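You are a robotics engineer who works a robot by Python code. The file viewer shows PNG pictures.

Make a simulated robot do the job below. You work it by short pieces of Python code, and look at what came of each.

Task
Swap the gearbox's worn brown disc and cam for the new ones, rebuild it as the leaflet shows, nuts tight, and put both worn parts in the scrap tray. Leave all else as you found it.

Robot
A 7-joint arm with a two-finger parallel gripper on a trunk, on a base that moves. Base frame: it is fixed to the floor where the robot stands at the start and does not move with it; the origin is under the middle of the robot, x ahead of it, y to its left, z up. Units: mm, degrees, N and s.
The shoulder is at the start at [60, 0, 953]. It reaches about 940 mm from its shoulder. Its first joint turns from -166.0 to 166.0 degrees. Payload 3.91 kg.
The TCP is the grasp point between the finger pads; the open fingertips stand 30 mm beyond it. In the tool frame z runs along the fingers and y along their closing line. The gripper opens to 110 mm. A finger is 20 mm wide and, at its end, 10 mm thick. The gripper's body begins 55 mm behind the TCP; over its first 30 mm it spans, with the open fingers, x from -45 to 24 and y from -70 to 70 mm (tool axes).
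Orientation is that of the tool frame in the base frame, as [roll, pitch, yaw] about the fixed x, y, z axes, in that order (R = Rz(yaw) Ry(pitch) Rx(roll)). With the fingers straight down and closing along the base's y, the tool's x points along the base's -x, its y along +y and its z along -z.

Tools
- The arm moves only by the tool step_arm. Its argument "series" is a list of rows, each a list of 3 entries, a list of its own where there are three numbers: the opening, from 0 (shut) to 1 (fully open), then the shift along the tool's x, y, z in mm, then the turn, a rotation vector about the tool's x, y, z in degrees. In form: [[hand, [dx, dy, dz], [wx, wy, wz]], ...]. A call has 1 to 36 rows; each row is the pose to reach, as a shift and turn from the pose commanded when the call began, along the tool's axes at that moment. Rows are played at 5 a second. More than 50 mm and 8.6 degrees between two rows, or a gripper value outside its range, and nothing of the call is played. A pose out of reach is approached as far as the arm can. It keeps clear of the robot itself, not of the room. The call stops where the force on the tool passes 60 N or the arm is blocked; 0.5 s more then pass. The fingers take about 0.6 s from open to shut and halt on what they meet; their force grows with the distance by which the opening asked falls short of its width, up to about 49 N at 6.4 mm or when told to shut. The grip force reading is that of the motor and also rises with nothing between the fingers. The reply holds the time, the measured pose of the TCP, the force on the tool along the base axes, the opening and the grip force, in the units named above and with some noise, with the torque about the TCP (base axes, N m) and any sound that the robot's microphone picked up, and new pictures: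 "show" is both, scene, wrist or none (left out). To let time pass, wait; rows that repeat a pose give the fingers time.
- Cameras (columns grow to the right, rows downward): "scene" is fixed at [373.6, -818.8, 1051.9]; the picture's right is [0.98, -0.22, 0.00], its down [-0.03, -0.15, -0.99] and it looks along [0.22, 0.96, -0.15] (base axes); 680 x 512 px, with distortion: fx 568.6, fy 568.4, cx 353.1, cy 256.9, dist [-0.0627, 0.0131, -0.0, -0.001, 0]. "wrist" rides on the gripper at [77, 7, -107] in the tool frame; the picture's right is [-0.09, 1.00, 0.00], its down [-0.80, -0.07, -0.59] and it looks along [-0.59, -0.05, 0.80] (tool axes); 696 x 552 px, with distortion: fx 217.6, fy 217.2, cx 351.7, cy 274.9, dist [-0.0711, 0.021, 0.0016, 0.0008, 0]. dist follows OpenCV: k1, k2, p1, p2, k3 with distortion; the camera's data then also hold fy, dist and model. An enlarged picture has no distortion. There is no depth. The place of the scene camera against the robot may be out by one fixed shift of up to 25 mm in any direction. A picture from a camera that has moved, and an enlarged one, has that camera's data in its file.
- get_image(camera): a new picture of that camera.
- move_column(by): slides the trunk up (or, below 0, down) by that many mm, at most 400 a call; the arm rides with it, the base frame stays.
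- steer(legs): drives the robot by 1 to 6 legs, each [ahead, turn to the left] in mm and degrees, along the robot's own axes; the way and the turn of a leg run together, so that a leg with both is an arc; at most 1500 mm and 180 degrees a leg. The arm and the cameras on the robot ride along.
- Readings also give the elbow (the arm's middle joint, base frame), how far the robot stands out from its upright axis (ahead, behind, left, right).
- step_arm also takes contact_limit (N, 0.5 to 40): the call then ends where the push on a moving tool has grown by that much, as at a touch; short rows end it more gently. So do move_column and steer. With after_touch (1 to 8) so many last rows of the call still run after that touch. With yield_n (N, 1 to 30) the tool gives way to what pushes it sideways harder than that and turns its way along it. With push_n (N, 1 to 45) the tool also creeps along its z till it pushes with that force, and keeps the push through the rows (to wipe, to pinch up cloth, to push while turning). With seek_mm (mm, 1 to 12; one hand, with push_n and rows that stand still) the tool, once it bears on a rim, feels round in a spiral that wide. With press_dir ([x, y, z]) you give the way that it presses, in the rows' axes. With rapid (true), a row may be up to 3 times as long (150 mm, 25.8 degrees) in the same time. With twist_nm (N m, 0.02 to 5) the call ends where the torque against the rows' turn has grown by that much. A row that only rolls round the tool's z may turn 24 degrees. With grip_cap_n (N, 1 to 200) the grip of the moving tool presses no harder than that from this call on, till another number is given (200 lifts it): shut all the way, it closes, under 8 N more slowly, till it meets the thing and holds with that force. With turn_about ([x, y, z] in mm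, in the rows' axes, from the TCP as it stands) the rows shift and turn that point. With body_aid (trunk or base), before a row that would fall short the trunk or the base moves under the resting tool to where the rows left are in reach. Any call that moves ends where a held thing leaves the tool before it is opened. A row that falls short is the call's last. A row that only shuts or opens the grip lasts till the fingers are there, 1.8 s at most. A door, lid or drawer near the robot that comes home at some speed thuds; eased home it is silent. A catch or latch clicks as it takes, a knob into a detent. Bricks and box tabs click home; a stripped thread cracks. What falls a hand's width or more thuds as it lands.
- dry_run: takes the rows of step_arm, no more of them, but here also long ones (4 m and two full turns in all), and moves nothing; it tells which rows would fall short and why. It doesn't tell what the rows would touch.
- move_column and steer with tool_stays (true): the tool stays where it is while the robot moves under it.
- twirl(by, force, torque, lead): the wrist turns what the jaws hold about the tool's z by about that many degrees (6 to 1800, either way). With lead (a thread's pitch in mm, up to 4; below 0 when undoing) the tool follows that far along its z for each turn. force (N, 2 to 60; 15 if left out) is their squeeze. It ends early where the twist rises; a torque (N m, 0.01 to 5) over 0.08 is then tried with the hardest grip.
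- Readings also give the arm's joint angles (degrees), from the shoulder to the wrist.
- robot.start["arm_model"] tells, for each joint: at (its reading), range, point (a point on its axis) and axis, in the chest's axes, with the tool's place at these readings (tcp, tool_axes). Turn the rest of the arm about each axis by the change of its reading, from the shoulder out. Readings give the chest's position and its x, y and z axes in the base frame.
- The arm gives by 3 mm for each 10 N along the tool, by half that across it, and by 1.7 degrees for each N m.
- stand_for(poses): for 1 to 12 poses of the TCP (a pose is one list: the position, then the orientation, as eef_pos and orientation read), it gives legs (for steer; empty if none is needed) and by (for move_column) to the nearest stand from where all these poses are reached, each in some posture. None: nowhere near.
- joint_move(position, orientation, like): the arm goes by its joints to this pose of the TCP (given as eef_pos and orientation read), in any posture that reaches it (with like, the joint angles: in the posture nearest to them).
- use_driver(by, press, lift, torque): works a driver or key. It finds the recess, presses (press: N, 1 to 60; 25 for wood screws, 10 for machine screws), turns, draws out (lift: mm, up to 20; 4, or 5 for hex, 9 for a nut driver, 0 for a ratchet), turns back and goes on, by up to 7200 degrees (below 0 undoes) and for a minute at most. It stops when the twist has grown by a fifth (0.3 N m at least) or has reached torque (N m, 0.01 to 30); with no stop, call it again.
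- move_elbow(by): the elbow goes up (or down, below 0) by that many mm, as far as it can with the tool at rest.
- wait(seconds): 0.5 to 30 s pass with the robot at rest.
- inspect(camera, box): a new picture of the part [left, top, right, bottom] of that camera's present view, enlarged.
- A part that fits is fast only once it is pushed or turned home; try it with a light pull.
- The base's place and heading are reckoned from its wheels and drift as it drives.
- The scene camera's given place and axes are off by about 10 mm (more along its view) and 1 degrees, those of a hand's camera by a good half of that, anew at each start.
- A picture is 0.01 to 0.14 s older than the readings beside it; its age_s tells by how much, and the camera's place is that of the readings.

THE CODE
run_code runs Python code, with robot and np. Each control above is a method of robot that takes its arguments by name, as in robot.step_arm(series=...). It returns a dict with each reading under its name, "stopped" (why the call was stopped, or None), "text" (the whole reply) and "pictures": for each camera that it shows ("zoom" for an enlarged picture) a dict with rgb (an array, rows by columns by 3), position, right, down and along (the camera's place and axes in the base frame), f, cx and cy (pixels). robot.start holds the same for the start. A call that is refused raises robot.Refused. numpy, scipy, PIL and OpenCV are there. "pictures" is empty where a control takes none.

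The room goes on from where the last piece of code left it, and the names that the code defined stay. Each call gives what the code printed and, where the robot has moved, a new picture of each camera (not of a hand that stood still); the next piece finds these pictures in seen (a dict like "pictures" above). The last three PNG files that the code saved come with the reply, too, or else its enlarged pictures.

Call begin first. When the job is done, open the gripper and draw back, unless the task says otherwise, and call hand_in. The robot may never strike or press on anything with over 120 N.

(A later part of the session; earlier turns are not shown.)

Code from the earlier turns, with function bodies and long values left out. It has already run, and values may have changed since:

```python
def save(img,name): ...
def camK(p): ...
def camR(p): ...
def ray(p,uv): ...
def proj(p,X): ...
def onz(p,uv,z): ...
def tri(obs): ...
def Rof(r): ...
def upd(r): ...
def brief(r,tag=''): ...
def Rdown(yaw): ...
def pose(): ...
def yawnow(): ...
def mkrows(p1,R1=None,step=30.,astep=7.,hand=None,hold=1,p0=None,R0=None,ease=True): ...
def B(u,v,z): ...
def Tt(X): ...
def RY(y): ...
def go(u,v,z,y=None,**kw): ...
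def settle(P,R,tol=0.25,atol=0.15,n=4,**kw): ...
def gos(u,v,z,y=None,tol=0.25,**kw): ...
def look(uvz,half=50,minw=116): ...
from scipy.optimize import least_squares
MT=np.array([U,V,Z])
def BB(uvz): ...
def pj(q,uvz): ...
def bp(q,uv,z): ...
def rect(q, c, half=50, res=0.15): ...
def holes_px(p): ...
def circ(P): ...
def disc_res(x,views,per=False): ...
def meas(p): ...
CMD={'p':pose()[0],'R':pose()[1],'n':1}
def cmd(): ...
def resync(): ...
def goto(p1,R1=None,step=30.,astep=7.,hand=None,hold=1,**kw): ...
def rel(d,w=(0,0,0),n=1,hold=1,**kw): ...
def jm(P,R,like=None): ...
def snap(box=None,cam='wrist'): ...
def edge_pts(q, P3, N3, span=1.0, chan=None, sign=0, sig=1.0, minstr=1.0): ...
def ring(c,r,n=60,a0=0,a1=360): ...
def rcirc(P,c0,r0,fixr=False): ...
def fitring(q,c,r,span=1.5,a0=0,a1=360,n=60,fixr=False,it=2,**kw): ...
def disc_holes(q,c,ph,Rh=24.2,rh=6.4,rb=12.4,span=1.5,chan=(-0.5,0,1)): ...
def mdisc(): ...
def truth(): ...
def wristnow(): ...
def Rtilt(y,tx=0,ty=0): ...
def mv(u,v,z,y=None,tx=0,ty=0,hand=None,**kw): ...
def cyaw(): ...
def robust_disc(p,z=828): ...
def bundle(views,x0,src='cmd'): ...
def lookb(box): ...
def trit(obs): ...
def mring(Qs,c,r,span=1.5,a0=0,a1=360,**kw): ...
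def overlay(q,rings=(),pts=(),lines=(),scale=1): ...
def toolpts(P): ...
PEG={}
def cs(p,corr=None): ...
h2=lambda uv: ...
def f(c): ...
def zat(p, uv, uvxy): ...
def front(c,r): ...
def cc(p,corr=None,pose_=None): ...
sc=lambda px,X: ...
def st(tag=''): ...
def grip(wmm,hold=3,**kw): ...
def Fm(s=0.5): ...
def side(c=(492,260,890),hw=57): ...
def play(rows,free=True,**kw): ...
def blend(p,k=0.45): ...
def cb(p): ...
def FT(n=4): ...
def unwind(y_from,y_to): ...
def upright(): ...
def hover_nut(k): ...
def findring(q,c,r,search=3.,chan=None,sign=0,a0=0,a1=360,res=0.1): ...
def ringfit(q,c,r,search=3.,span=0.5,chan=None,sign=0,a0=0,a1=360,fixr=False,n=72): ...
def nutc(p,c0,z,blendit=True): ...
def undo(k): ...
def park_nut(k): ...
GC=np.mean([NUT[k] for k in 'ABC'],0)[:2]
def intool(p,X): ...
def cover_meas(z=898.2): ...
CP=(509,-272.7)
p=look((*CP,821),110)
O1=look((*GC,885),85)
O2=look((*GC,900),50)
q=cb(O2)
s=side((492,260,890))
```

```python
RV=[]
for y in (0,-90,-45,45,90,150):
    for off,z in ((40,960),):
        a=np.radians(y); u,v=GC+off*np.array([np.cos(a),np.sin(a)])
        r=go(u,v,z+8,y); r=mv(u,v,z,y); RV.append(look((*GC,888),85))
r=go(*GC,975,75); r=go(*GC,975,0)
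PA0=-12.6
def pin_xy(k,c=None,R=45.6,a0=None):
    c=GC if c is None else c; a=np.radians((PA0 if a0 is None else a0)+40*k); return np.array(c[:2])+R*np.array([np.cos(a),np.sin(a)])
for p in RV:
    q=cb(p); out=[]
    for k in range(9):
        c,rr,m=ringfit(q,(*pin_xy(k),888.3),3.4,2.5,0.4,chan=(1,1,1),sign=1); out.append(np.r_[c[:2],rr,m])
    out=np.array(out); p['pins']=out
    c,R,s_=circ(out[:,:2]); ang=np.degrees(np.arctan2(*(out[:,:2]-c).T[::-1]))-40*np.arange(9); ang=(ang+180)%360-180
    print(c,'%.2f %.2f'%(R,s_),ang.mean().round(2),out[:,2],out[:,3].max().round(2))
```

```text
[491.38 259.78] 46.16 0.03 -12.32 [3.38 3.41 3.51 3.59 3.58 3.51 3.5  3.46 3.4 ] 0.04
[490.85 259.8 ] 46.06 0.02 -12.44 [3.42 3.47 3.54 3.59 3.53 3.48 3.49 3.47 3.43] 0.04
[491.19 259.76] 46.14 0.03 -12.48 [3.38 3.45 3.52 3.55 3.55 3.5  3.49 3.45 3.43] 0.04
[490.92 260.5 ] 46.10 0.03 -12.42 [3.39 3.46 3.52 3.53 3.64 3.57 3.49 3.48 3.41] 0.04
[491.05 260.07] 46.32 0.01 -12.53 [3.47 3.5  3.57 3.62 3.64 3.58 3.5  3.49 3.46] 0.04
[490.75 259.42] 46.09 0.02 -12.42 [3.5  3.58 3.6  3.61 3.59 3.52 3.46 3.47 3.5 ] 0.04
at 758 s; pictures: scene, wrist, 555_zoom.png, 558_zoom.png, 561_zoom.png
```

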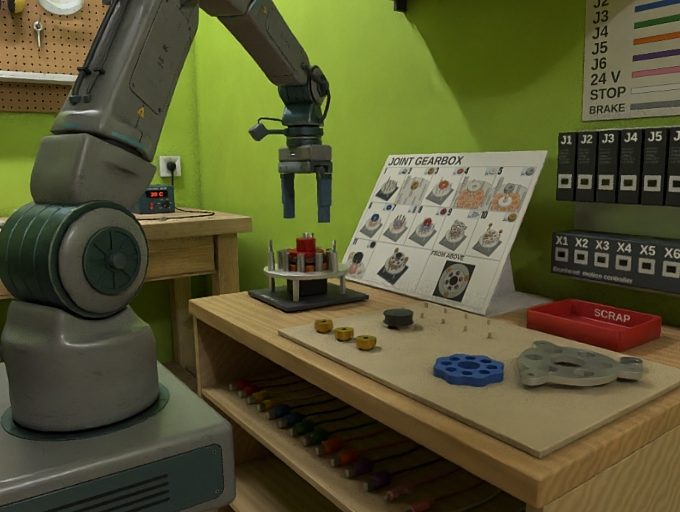

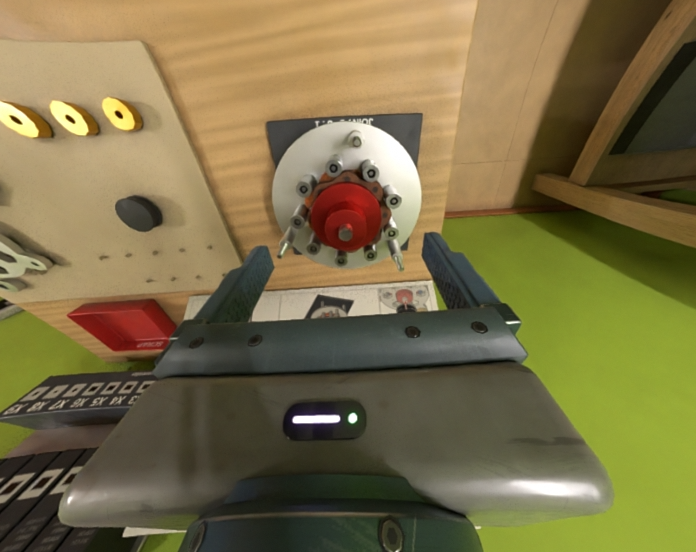

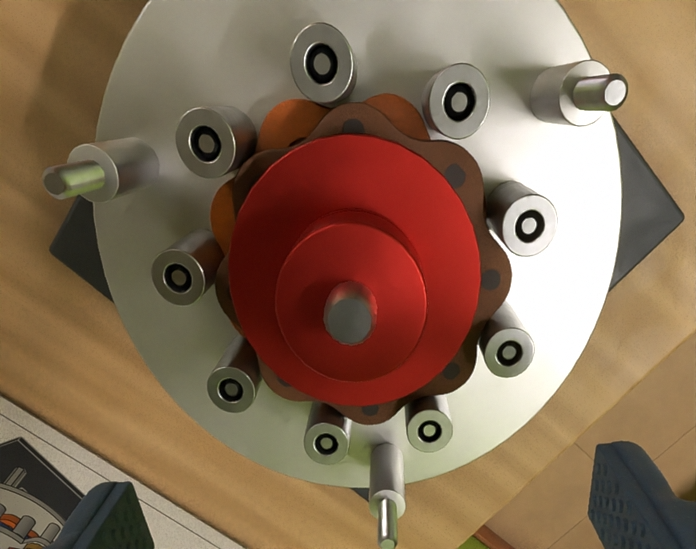

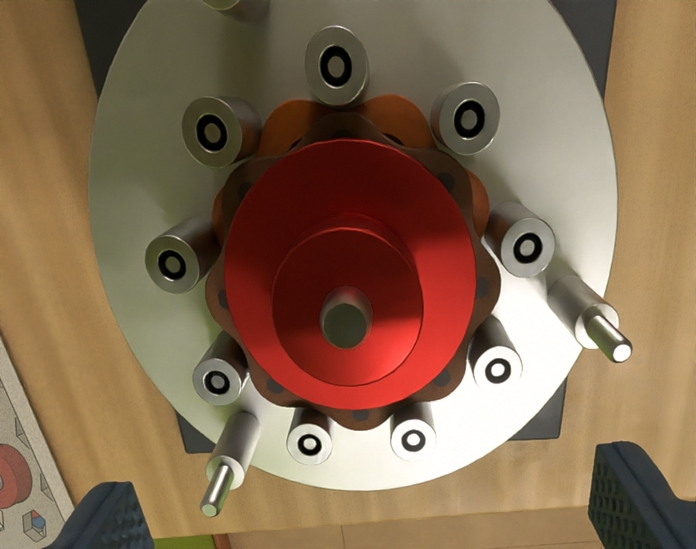

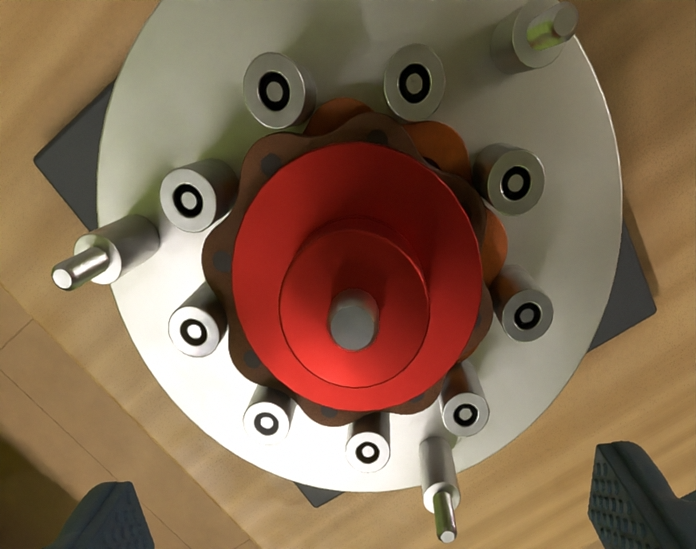

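```python
GC=np.array([491.1,259.9]); PA0=-12.43; PR=46.1
def pin_xy(k): a=np.radians(PA0+40*k); return GC+PR*np.array([np.cos(a),np.sin(a)])
r=grip(48); r=mv(*GC,955,0)
r=go(*GC,924,0,step=3,contact_limit=4); st('down')
p=look((*GC,905),45); c,rr,m=ringfit(cc(p),(*GC,909.6),17.6,2,0.6); print(c,rr,intool(p,c))
r=grip(0,hold=4,grip_cap_n=30); st('grip')
CARG=look((*GC,905),50); c,rr,m=ringfit(cc(CARG),(*GC,909.6),17.6,2,0.6); print(c,rr,intool(CARG,c))
for i in range(5):
    r=rel((0,0,6),n=6,contact_limit=8); st('lift')
    if r['stopped']: break
s=side((492,260,895))
```

```text
down t 764.3 uvz [492.31 260.22 924.3 ] cmd [491.1 259.9 924. ] yaw 0.0 F [ 1.05 -0.34 -1.  ] T [-0.01  0.01 -0.01] w 47.5 g 0.2 j7 34.3
[491.48 259.39 909.6 ] 17.419614789727557 [-0.38 -0.51 14.4 ]
grip t 765.9 uvz [492.35 260.32 924.3 ] cmd [491.1 259.9 924. ] yaw 0.0 F [ 0.21 -0.11  0.32] T [ 0.01 -0.03 -0.01] w 35.0 g 27.5 j7 34.4
[491.65 259.9  909.6 ] 17.453686607160915 [-0.55  0.   14.4 ]
lift t 767.5 uvz [490.86 259.1  928.7 ] cmd [491.1 259.9 930. ] yaw 0.0 F [-0.54  0.77 -2.6 ] T [-0.   -0.01  0.02] w 35.0 g 27.4 j7 34.3
lift t 769.4 uvz [491.71 260.59 936.2 ] cmd [491.1 259.9 936. ] yaw 0.0 F [-1.1   0.47 -1.8 ] T [ 0.06 -0.01  0.01] w 35.0 g 27.5 j7 34.3
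lift t 771.0 uvz [491.9  261.05 941.  ] cmd [491.1 259.9 942. ] yaw 0.0 F [-0.39 -0.16 -2.2 ] T [-0.01  0.02 -0.04] w 35.0 g 27.3 j7 34.3
lift t 772.9 uvz [491.16 260.06 947.4 ] cmd [491.1 259.9 948. ] yaw 0.0 F [-0.43 -0.25 -1.9 ] T [-0.01  0.03 -0.01] w 35.0 g 27.7 j7 34.0
lift t 774.7 uvz [490.07 259.55 953.7 ] cmd [491.1 259.9 954. ] yaw 0.0 F [ 0.43  1.01 -1.5 ] T [ 0.03 -0.01  0.02] w 35.0 g 27.3 j7 34.0
at 775 s; pictures: scene, wrist, 568_zoom.png, 570_zoom.png, 576_zoom.png
```

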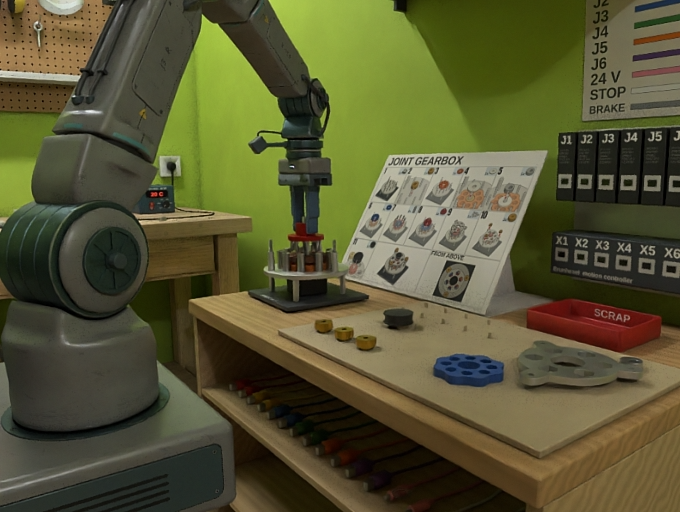

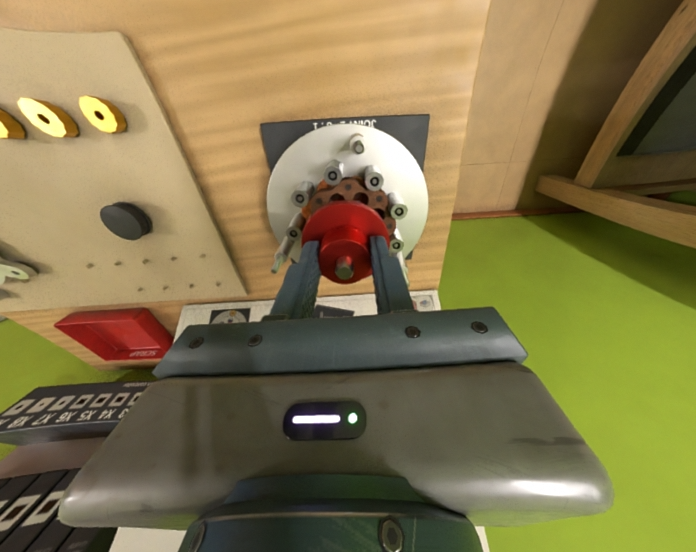

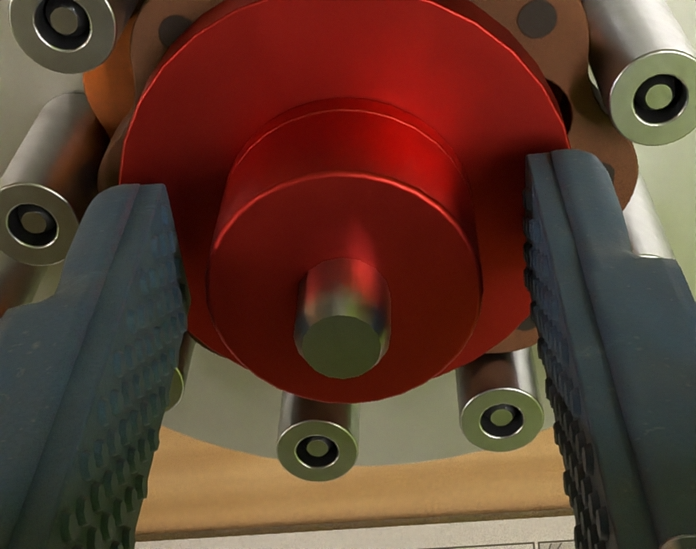

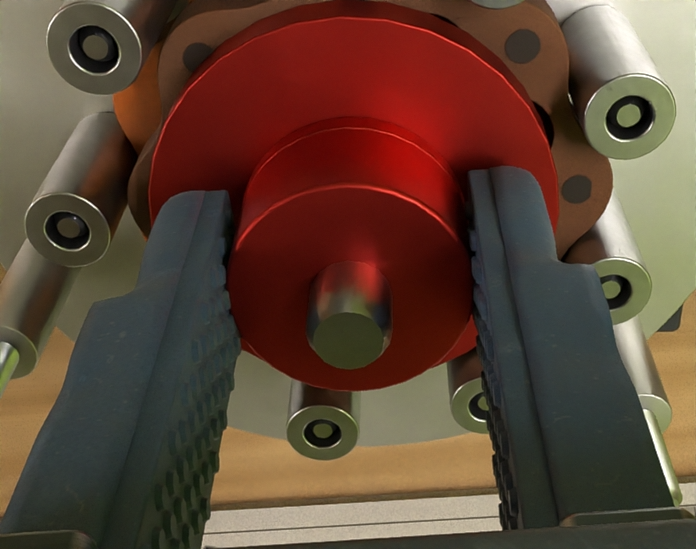

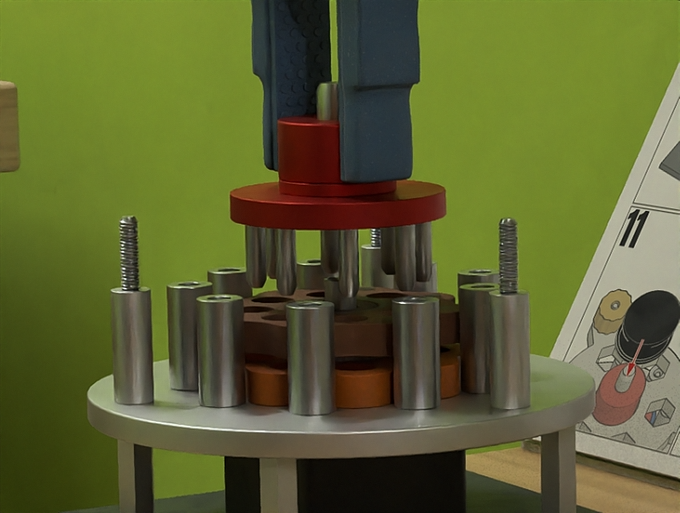

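```python
r=rel((0,0,12),n=4,contact_limit=8); r=mv(*GC,1000,0,step=15)
CARS=side((*GC,950)); CARW=look((*GC,985),50)
CRP=(465,-100)
r=go(*CRP,1000,0,step=20); r=mv(*CRP,885,0,step=20)
r=go(*CRP,866,0,step=1.0,contact_limit=3); st('set'); CAR_PARK=Tt(CMD['p'])
s=side((*CRP,835)); CARS2=s
```

```text
STOP stopped in row 15: the force on the tool changed by as much as was asked; the commanded pose now lies on the row's line, as far along as the tool got
set t 786.5 uvz [465.43 -99.47 871.8 ] cmd [ 465.  -100.   871.8] yaw 0.0 F [ 0.6  0.4 -2.1] T [-0.01 -0.01 -0.01] w 35.0 g 27.9 j7 -16.7
   !! stopped in row 15: the force on the tool changed by as much as was asked; the commanded pose now lies on the row's line, as far along as the tool got
at 787 s; pictures: scene, wrist, 580_zoom.png, 581_zoom.png, 585_zoom.png
```

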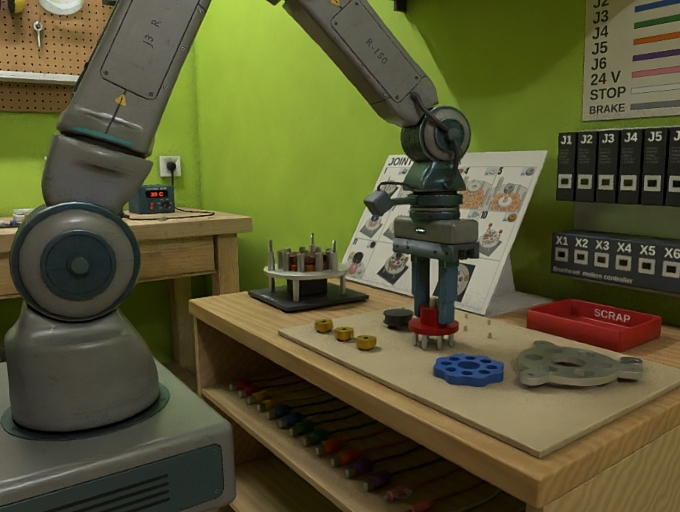

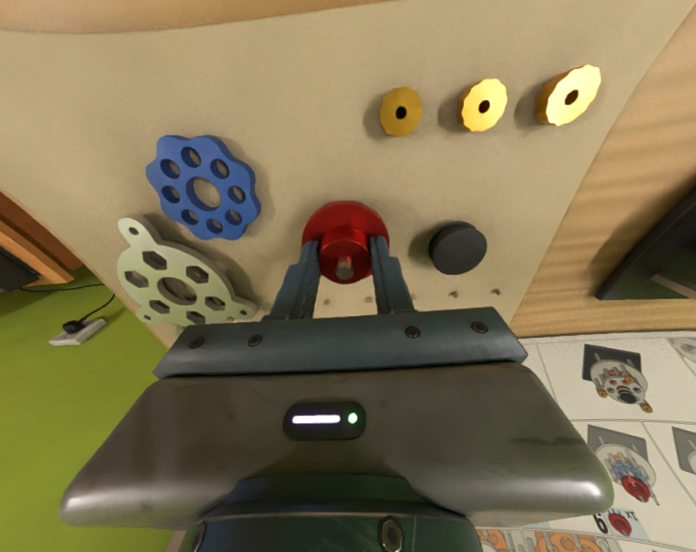

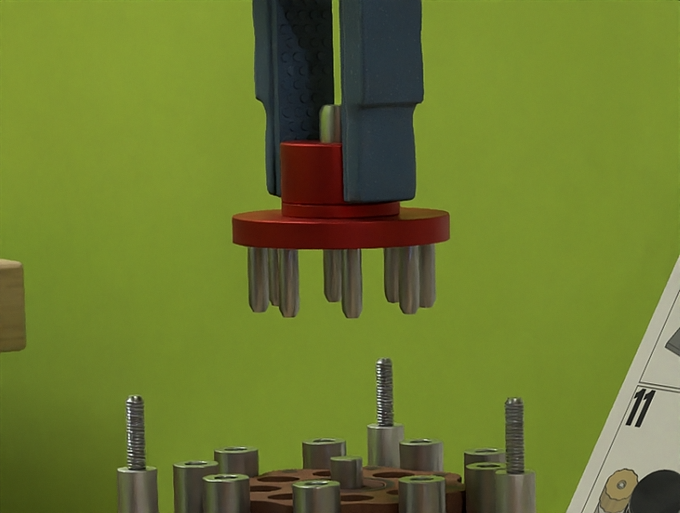

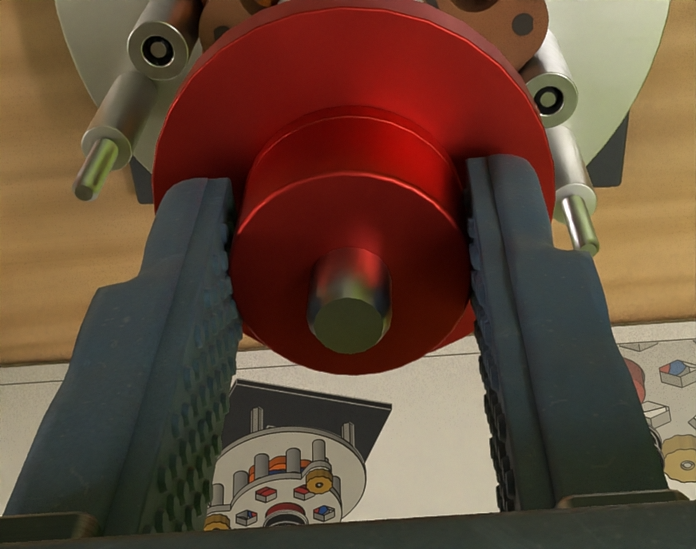

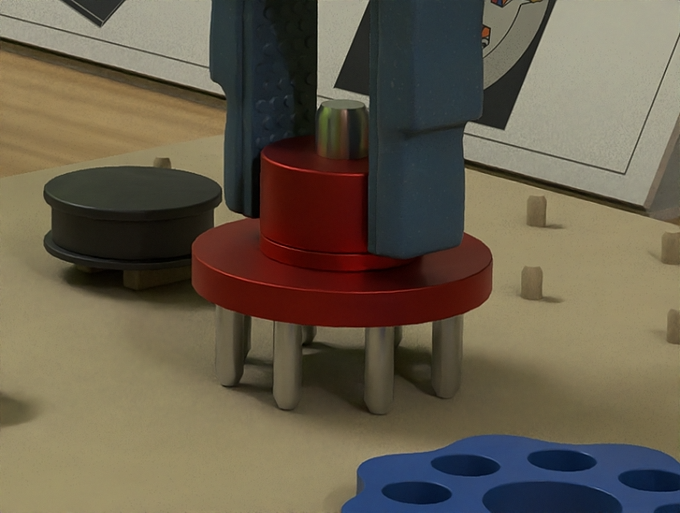

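```python
r=grip(48); r=rel((0,0,45),n=5,contact_limit=5); CARP=look((*CRP,855),50)
r=go(480,0,990,0); r=go(GC[0]+60,GC[1],985,0,hand=1.0); r=mv(GC[0]+65,GC[1],950,0)
O3=look((*GC,880),75); q=cb(O3); save(rect(q,(*GC,880),60,0.12),'g0.png')
O3b=look((*GC,880),25); save(O3b['rgb'],'g1.png')
s=side((492,260,885)); save(s['rgb'],'g2.png'); SIDE_DISC=s
```

```text
at 796 s; pictures: scene, wrist, g0.png, g1.png, g2.png
```

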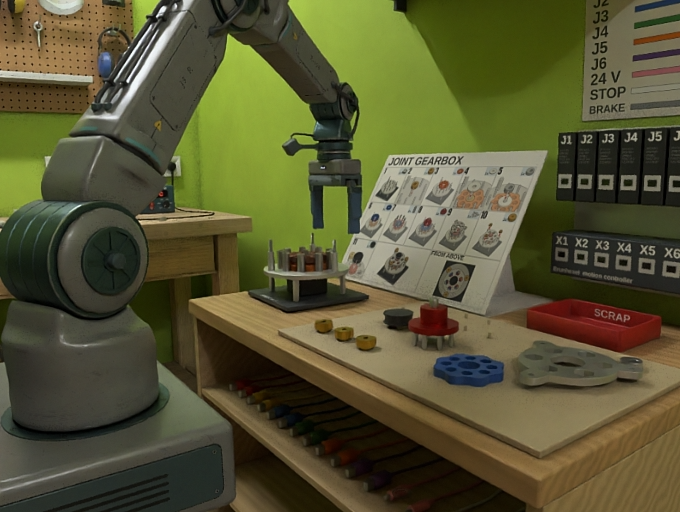

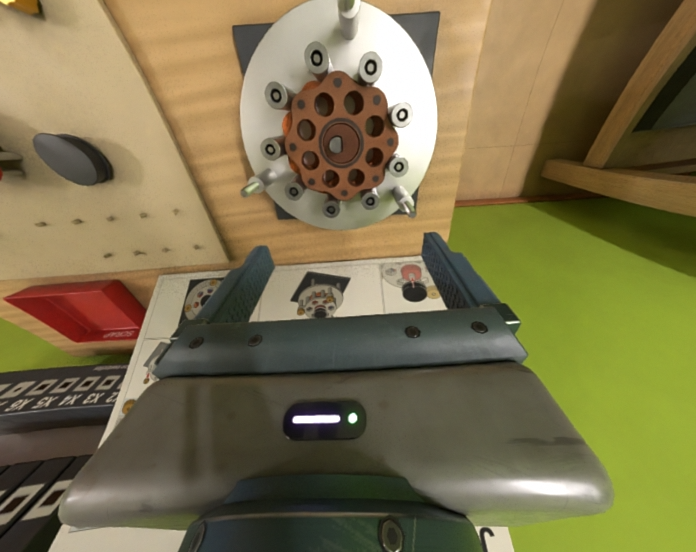

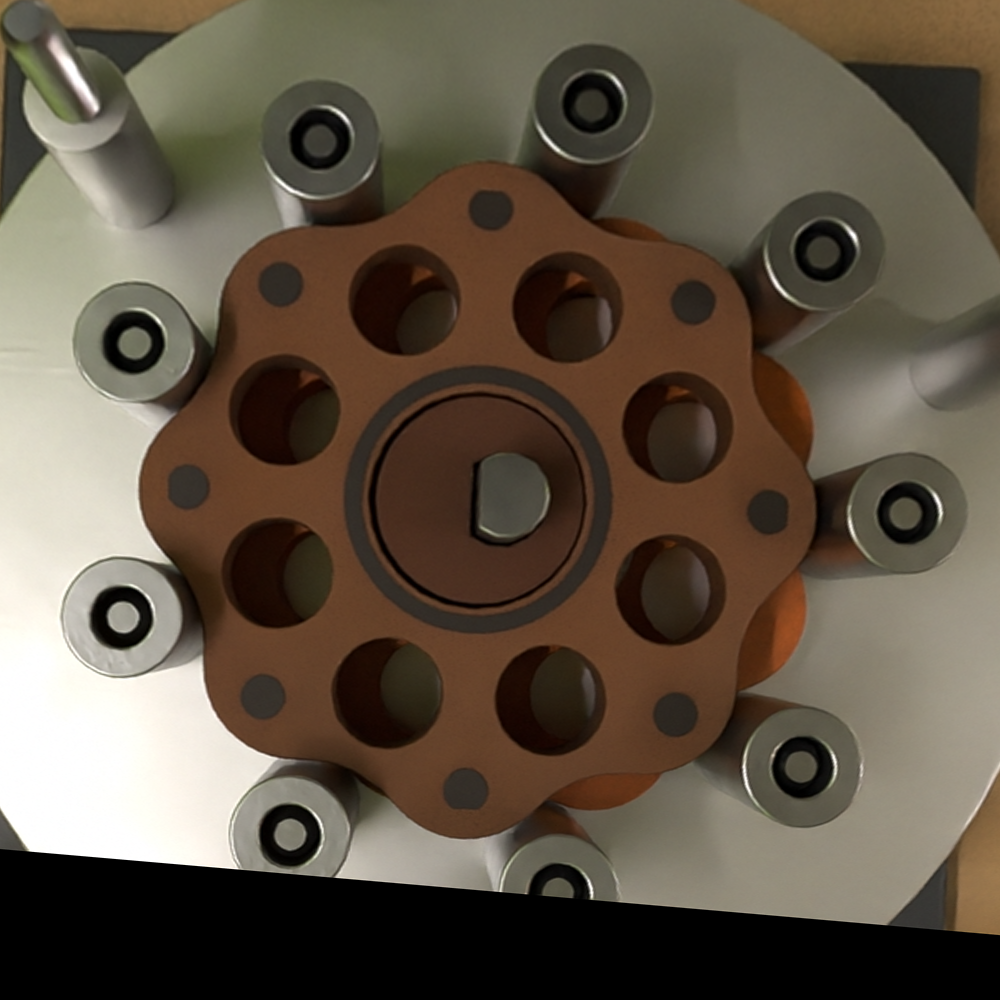

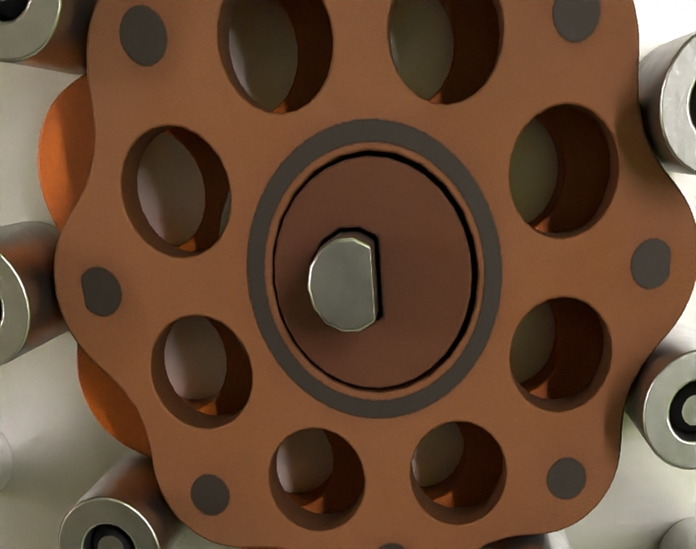

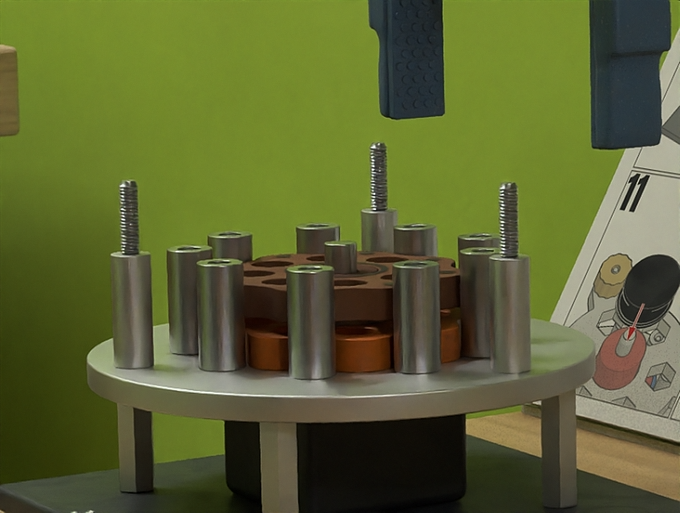

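```python
def disc_fit(q,c,ph,z,search=2.0,chan=None,sign=0,Rh=25.45,rh=6.64):
    H=[]
    for k in range(8):
        a=np.radians(ph+45*k); cc_,rr,m=ringfit(q,(c[0]+Rh*np.cos(a),c[1]+Rh*np.sin(a),z),rh,search,0.4,chan=chan,sign=sign); H.append(np.r_[cc_[:2],rr,m])
    H=np.array(H)
    f=lambda x:(H[:,:2]-x[:2]-x[3]*np.c_[np.cos(np.radians(x[2]+45*np.arange(8))),np.sin(np.radians(x[2]+45*np.arange(8)))]).ravel()
    s=least_squares(f,[c[0],c[1],ph,Rh],loss='cauchy',f_scale=0.1); return s.x,np.abs(s.fun).max(),H[:,2].mean()
def pins_fit(q,z=888.3,r=3.5,ks=range(9),search=2.5,**kw):
    kw=kw or dict(chan=(1,1,1),sign=1)
    ks=np.array(list(ks)); H=np.array([ringfit(q,(*pin_xy(k),z),r,search,0.4,**kw)[0][:2] for k in ks])
    f=lambda x:(H-x[:2]-x[3]*np.c_[np.cos(np.radians(x[2]+40*ks)),np.sin(np.radians(x[2]+40*ks))]).ravel()
    s=least_squares(f,[*GC,PA0,PR],loss='cauchy',f_scale=0.1); return s.x,np.abs(s.fun).max()
q=cb(O3)
print(disc_fit(q,(491.2,262.5),20.1,880,chan=(1,0.3,0),sign=1)); print(pins_fit(q,ks=[0,1,2,3,6,7,8]))
r=go(540,100,960,0,hand=40/110)
PGV={}
for k in (5,3,1,6,9):
    r=go(PEG[k][0],PEG[k][1],900,0); r=mv(PEG[k][0],PEG[k][1],870,0); PGV[k]=look((*PEG[k][:2],813),20)
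save(np.hstack([rect(cb(PGV[k]),(*PEG[k][:2],813.5),7,0.05) for k in PGV]),'g0.png'); save(PGV[3]['rgb'],'g1.png')
```

```text
(array([491.06, 262.57,  20.  ,  25.54]), np.float64(0.046932389693441934), np.float64(6.661773100065613))
(array([490.89, 259.78, -12.46,  46.03]), np.float64(0.09524570405820043))
at 808 s; pictures: scene, wrist, g0.png, g1.png
```

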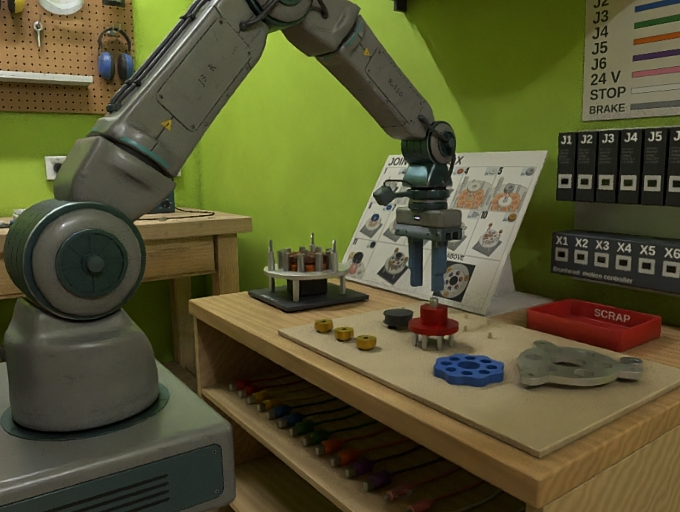

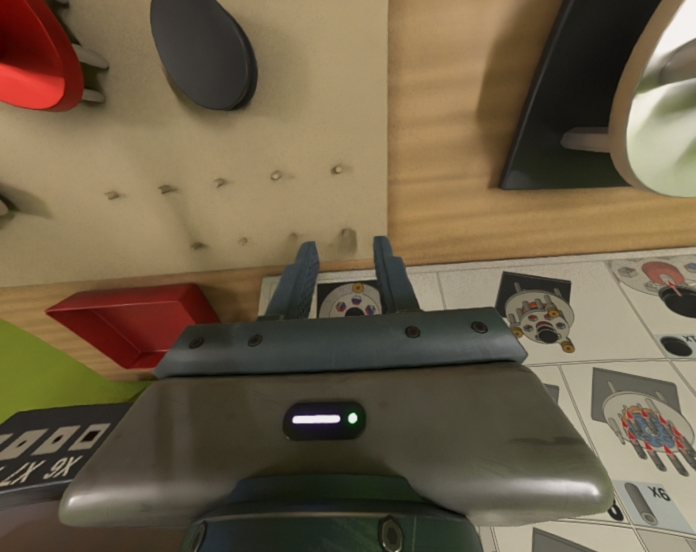

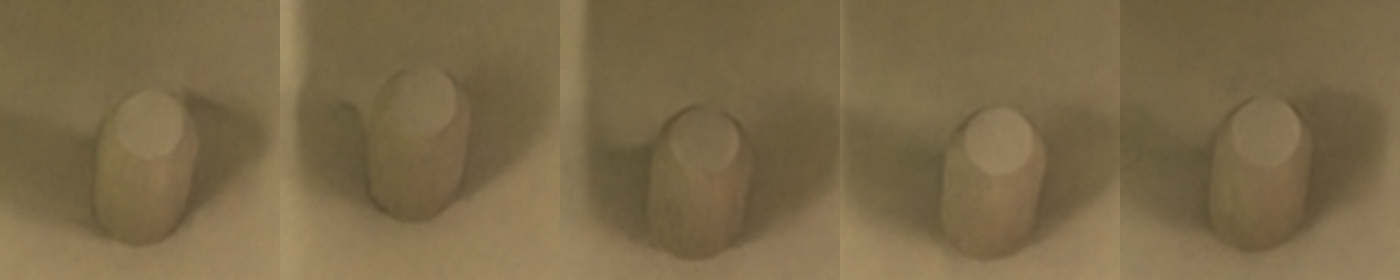

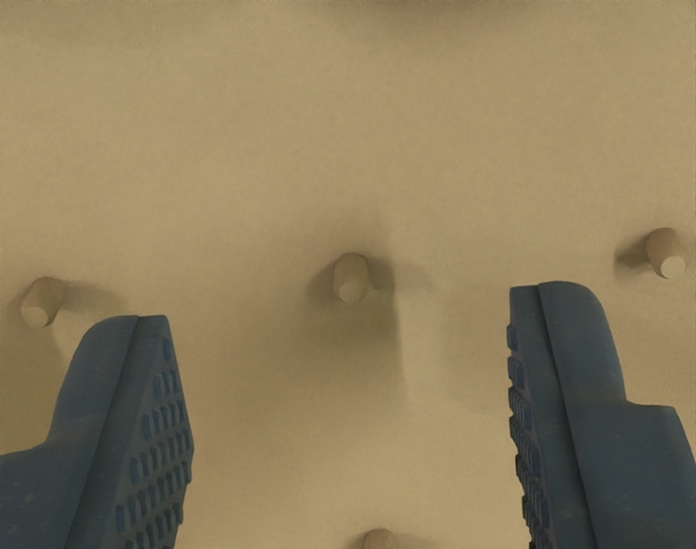

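```python
BROWN=dict(c=np.array([0.17,2.79]),ph=20.03)
PEGS={1:(545.0,-128.0),2:(545.2,-83.0),3:(545.4,-38.0),4:(545.5,6.9),5:(545.6,51.9),6:(595.0,-83.2),7:(595.2,-38.2),8:(595.4,6.8),9:(595.6,51.8)}
def ryaw(k): return ((PA0+40*k)%180)-90
def roller_top(p,xy,z,search=2.5,blendit=False):
    q=cb(p) if blendit else cc(p)
    c,rr,m=ringfit(q,(xy[0],xy[1],z),3.5,search,0.4,chan=(1,1,1),sign=1); return c,rr,m
def held_roller(tz=23.4):
    X=Tt(CMD['p'])-[0,0,tz]; p=look(X,20); c,rr,m=roller_top(p,X,X[2]); return intool(p,c),rr,m,p
def off_world(o,y): return (MT@(RY(y)@np.array([o[0],o[1],0])))[:2]
def pull_roller(k):
    y=ryaw(k); xy=pin_xy(k)
    r=go(*xy,985,y,hand=22/110); r=mv(*xy,926,y,step=20)
    p=look((*xy,888.3),20); c,rr,m=roller_top(p,xy,888.3); o=intool(p,c); print('hover',c,rr.round(2),o)
    assert np.linalg.norm(o[:2])<2.5
    t=xy+0.5*(c[:2]-xy)
    r=go(*t,911.8,y,step=2.5,contact_limit=4)
    if r['stopped']: st('early'); return None
    r=grip(0,hold=4,grip_cap_n=25); st('grip')
    assert 10<r['width']<15
    r=rel((0,0,38),n=19,contact_limit=7)
    if r['stopped']: st('lift'); return None
    r=rel((0,0,38),n=3)
    o,rr,m,p=held_roller(); print('held',o,rr.round(2),m.round(3))
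    return o
o=pull_roller(7); s=side((*pin_xy(7),930))
```

```text
hover [489.12 214.86 888.3 ] 3.48 [ 0.07  1.02 37.7 ]
grip t 813.8 uvz [488.79 215.33 912.3 ] cmd [489.13 214.35 911.8 ] yaw -2.4 F [-0.08  0.02  0.3 ] T [-0.03 -0.01  0.02] w 12.9 g 23.7 j7 30.5
held [-0.55  0.17 23.4 ] 3.52 0.044
at 819 s; pictures: scene, wrist, 617_zoom.png, 622_zoom.png, 623_zoom.png
```

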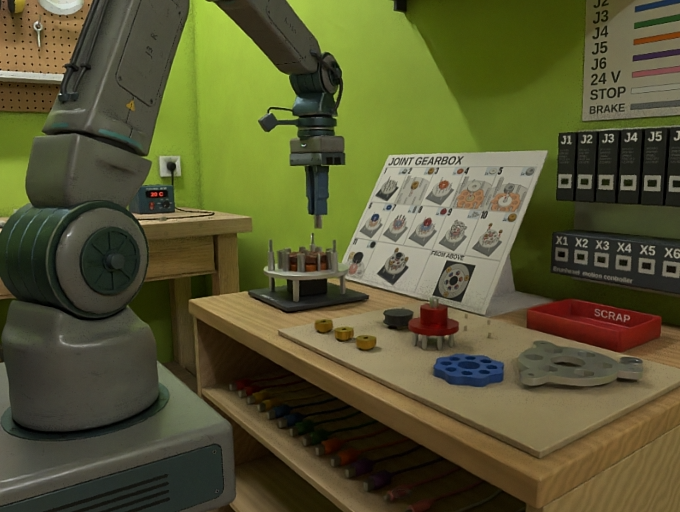

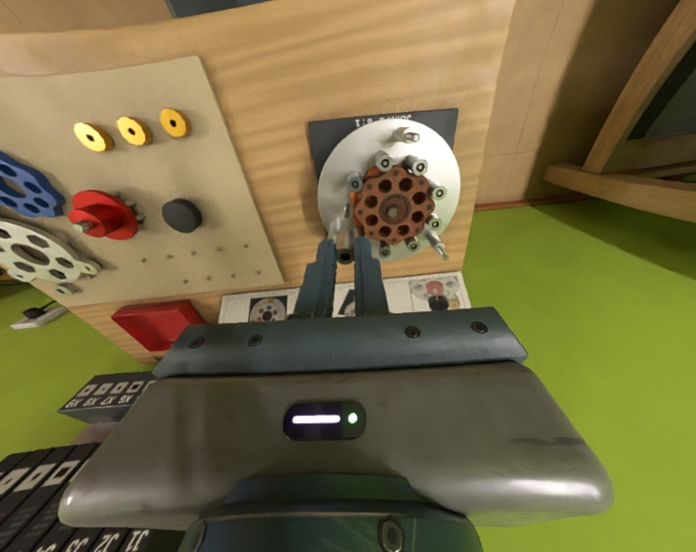

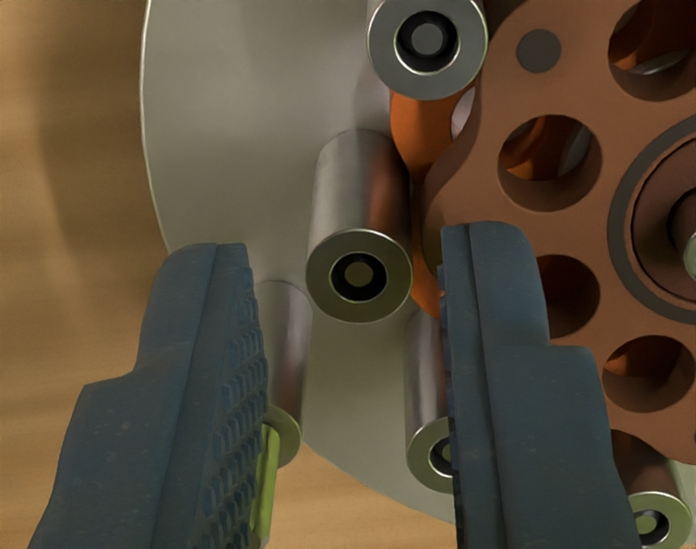

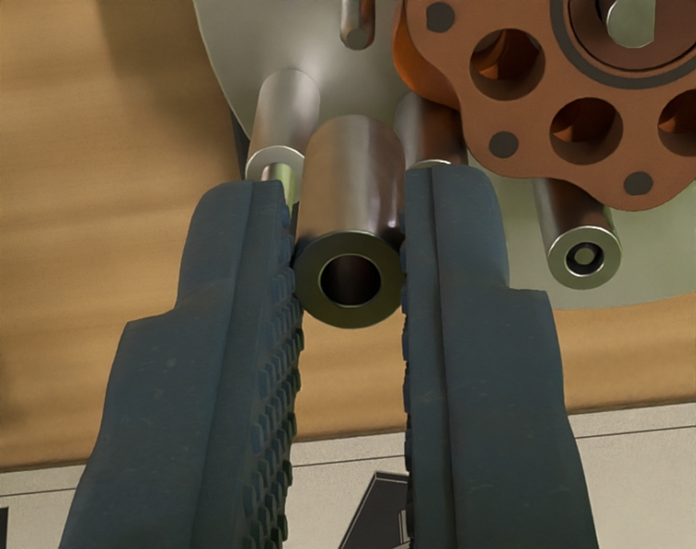

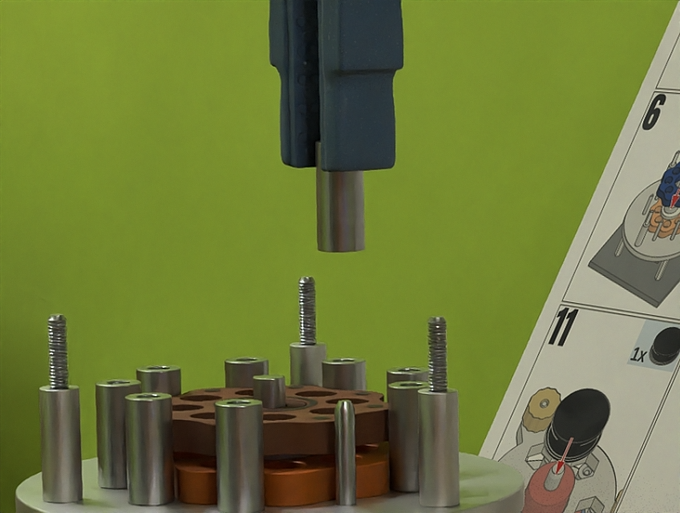

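```python
def held_roller(tz=23.4):
    X=Tt(CMD['p'])-[0,0,tz]; p=look(X-[0,0,10],20); c,rr,m=roller_top(p,X,X[2]); o=intool(p,c)
    q=cc(p); y=cyaw()
    c1,r1,m1=ringfit(q,c,6.9,0.6,0.4,a0=y-80,a1=y+80)
    cb_,rb_,mb_=ringfit(q,(c[0],c[1],c[2]-32),r1,2.0,0.4,a0=y+180-65,a1=y+180+65,fixr=True)
    ob=intool(p,cb_); print('   top',o,'R',r1.round(2),'bottom',ob,mb_.round(3))
    return o,rr,m,p,ob
ROLL={}
def put_roller(n,ob):
    xy=np.array(PEGS[n])-off_world(ob,0)
    r=go(xy[0],xy[1],985,0); r=mv(*xy,876,0,step=20)
    for d in [(0,0),(1.2,0),(-1.2,0),(0,1.2),(0,-1.2)]:
        if d!=(0,0): r=rel((0,0,4),n=2); r=mv(xy[0]+d[0],xy[1]+d[1],875,0)
        r=go(xy[0]+d[0],xy[1]+d[1],858,0,step=1.0,contact_limit=3); st('set')
        if r['stopped'] and Tt(pose()[0])[2]<866: break
    else: return False
    ROLL[n]=Tt(CMD['p'])
    return True
o,rr,m,p,ob=held_roller()
ok=put_roller(9,(o+ob)/2 if np.linalg.norm((o-ob)[:2])<1.5 else o); print(ok)
s=side((*PEGS[9],830))
```

```text
top [-0.53  0.16 23.4 ] R 6.89 bottom [-0.64  0.1  55.4 ] 0.037
STOP stopped in row 17: the force on the tool changed by as much as was asked; the commanded pose now lies on the row's line, as far along as the tool got
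set t 826.6 uvz [595.31  51.92 861.1 ] cmd [595.02  51.67 861.1 ] yaw 0.1 F [ 0.15 -0.17 -0.1 ] T [0.   0.03 0.  ] w 12.9 g 23.2 j7 5.2
   !! stopped in row 17: the force on the tool changed by as much as was asked; the commanded pose now lies on the row's line, as far along as the tool got
True
at 827 s; pictures: scene, wrist, 625_zoom.png, 629_zoom.png
```

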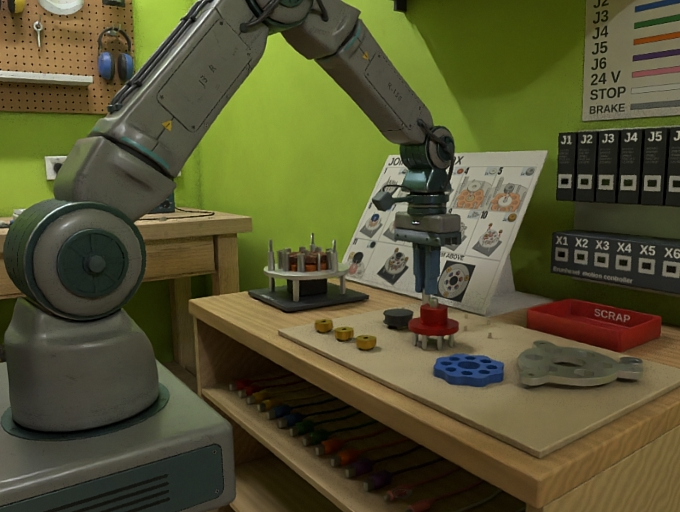

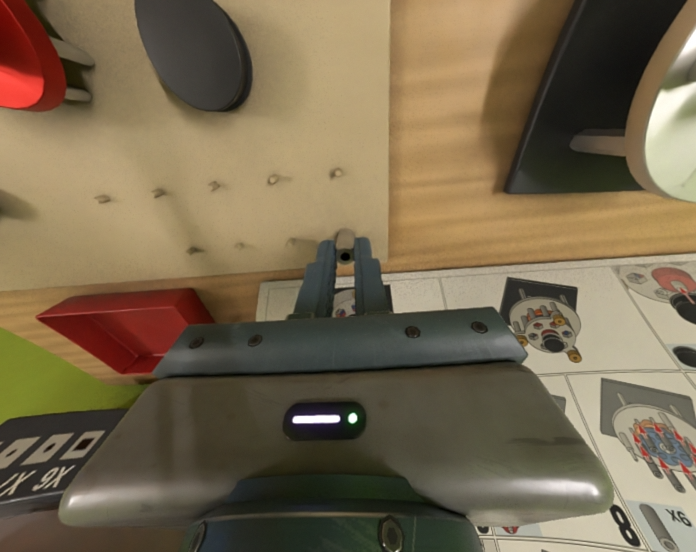

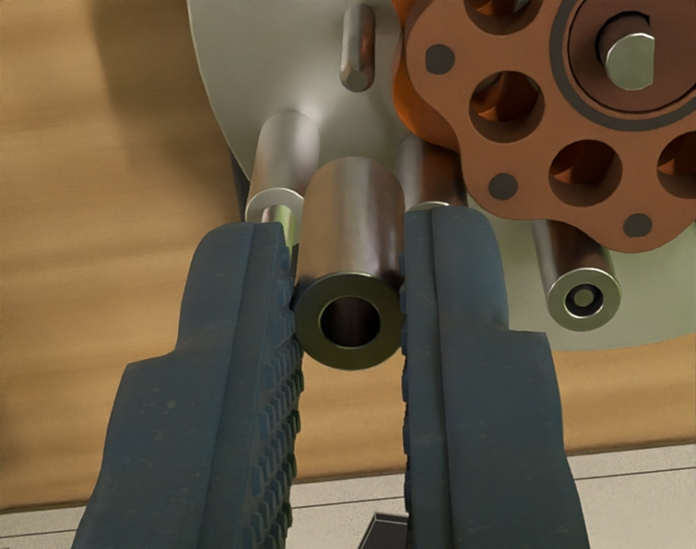

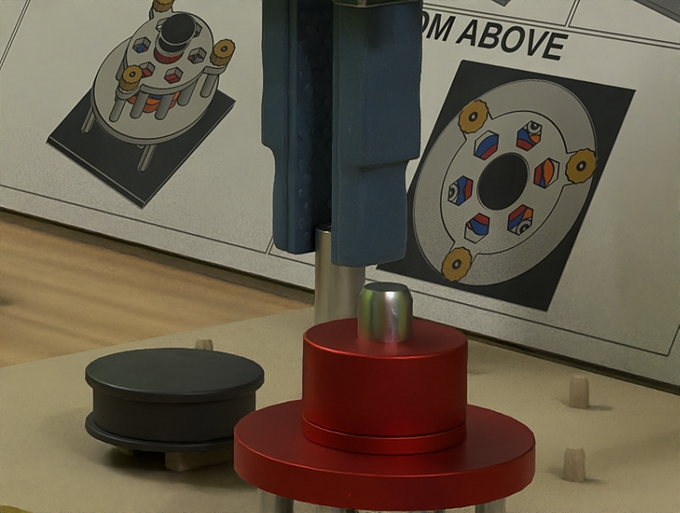

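```python
RPV={}
def release_roller(n):
    r=grip(22); r=rel((0,0,14),n=5,contact_limit=4)
    p=look((*PEGS[n],839),20); c,rr,m=roller_top(p,PEGS[n],839,blendit=True); RPV[n]=c; print('parked',n,c,rr.round(2))
    r=rel((0,0,60),n=3); u,v,z=Tt(CMD['p']); r=go(u,v,985,0)
release_roller(9)
def move_roller(k,n):
    o=pull_roller(k)
    if o is None: return False
    o,rr,m,p,ob=held_roller()
    if not put_roller(n,(o+ob)/2 if np.linalg.norm((o-ob)[:2])<1.5 else o): return False
    release_roller(n); return True
def pull_roller(k):
    y=ryaw(k); xy=pin_xy(k)
    r=go(*xy,985,y,hand=22/110); r=mv(*xy,926,y,step=20)
    p=look((*xy,888.3),20); c,rr,m=roller_top(p,xy,888.3); o=intool(p,c); print('hover',k,c,rr.round(2),o)
    assert np.linalg.norm(o[:2])<2.5
    t=xy+0.5*(c[:2]-xy)
    r=go(*t,911.8,y,step=2.5,contact_limit=4)
    if r['stopped']: st('early'); return None
    r=grip(0,hold=4,grip_cap_n=25); st('grip')
    assert 10<r['width']<15
    r=rel((0,0,38),n=19,contact_limit=7)
    if r['stopped']: st('lift'); return None
    r=rel((0,0,38),n=3)
    return True
for k,n in [(6,8),(8,7),(5,6)]:
    if not move_roller(k,n): print('FAILED',k); break
s=side((570,-20,830),80)
```

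```text
parked 9 [595.39  52.78 839.  ] 3.48
hover 6 [460.1  226.41 888.3 ] 3.52 [ 0.28  0.47 37.7 ]
grip t 838.3 uvz [459.65 227.05 912.4 ] cmd [460.05 226.14 911.8 ] yaw -42.2 F [-0.07 -0.42  0.37] T [-0.01  0.04 -0.05] w 12.8 g 24.0 j7 71.4
   top [-1.23  0.12 23.4 ] R 6.91 bottom [-1.32  0.11 55.4 ] 0.002
STOP stopped in row 17: the force on the tool changed by as much as was asked; the commanded pose now lies on the row's line, as far along as the tool got
set t 851.4 uvz [594.42   6.56 861.5 ] cmd [594.13   6.68 861.5 ] yaw -0.3 F [0.51 0.44 0.1 ] T [-0.01  0.    0.02] w 12.8 g 23.1 j7 -0.2
   !! stopped in row 17: the force on the tool changed by as much as was asked; the commanded pose now lies on the row's line, as far along as the tool got
parked 8 [595.18   6.69 839.  ] 3.49
hover 8 [519.08 222.96 888.3 ] 3.52 [ 0.35 -0.24 37.7 ]
grip t 862.4 uvz [519.66 224.83 911.9 ] cmd [519.14 223.16 911.8 ] yaw 37.7 F [-0.12 -0.15  0.27] T [-0.02  0.03 -0.02] w 12.9 g 23.4 j7 -7.3
   top [ 0.37  0.11 23.4 ] R 6.78 bottom [ 0.33  0.11 55.4 ] 0.04
STOP stopped in row 19: the force on the tool changed by as much as was asked; the commanded pose now lies on the row's line, as far along as the tool got
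set t 876.3 uvz [596.15 -37.73 862.5 ] cmd [595.55 -38.31 862.5 ] yaw 0.2 F [0.16 0.37 0.9 ] T [-0.    0.02  0.03] w 12.9 g 23.7 j7 -5.7
   !! stopped in row 19: the force on the tool changed by as much as was asked; the commanded pose now lies on the row's line, as far along as the tool got
parked 7 [594.67 -37.96 839.  ] 3.5
hover 5 [445.76 254.15 888.3 ] 3.55 [ 0.27  0.4  37.7 ]
grip t 888.5 uvz [446.28 253.37 911.3 ] cmd [445.58 253.99 911.8 ] yaw -82.5 F [-0.13  0.    0.53] T [-0.01 -0.04  0.02] w 12.6 g 23.8 j7 114.3
   top [-0.43  0.07 23.4 ] R 6.52 bottom [ 0.12  0.13 55.4 ] 0.041
STOP stopped in row 17: the force on the tool changed by as much as was asked; the commanded pose now lies on the row's line, as far along as the tool got
set t 902.6 uvz [595.18 -83.27 861.5 ] cmd [594.85 -83.3  861.5 ] yaw 0.3 F [ 0.47 -0.42  1.3 ] T [ 0.03 -0.03  0.01] w 12.9 g 24.0 j7 -11.0
   !! stopped in row 17: the force on the tool changed by as much as was asked; the commanded pose now lies on the row's line, as far along as the tool got
parked 6 [595.01 -82.67 839.  ] 3.49
at 907 s; pictures: scene, wrist, 678_zoom.png, 684_zoom.png, 687_zoom.png
```

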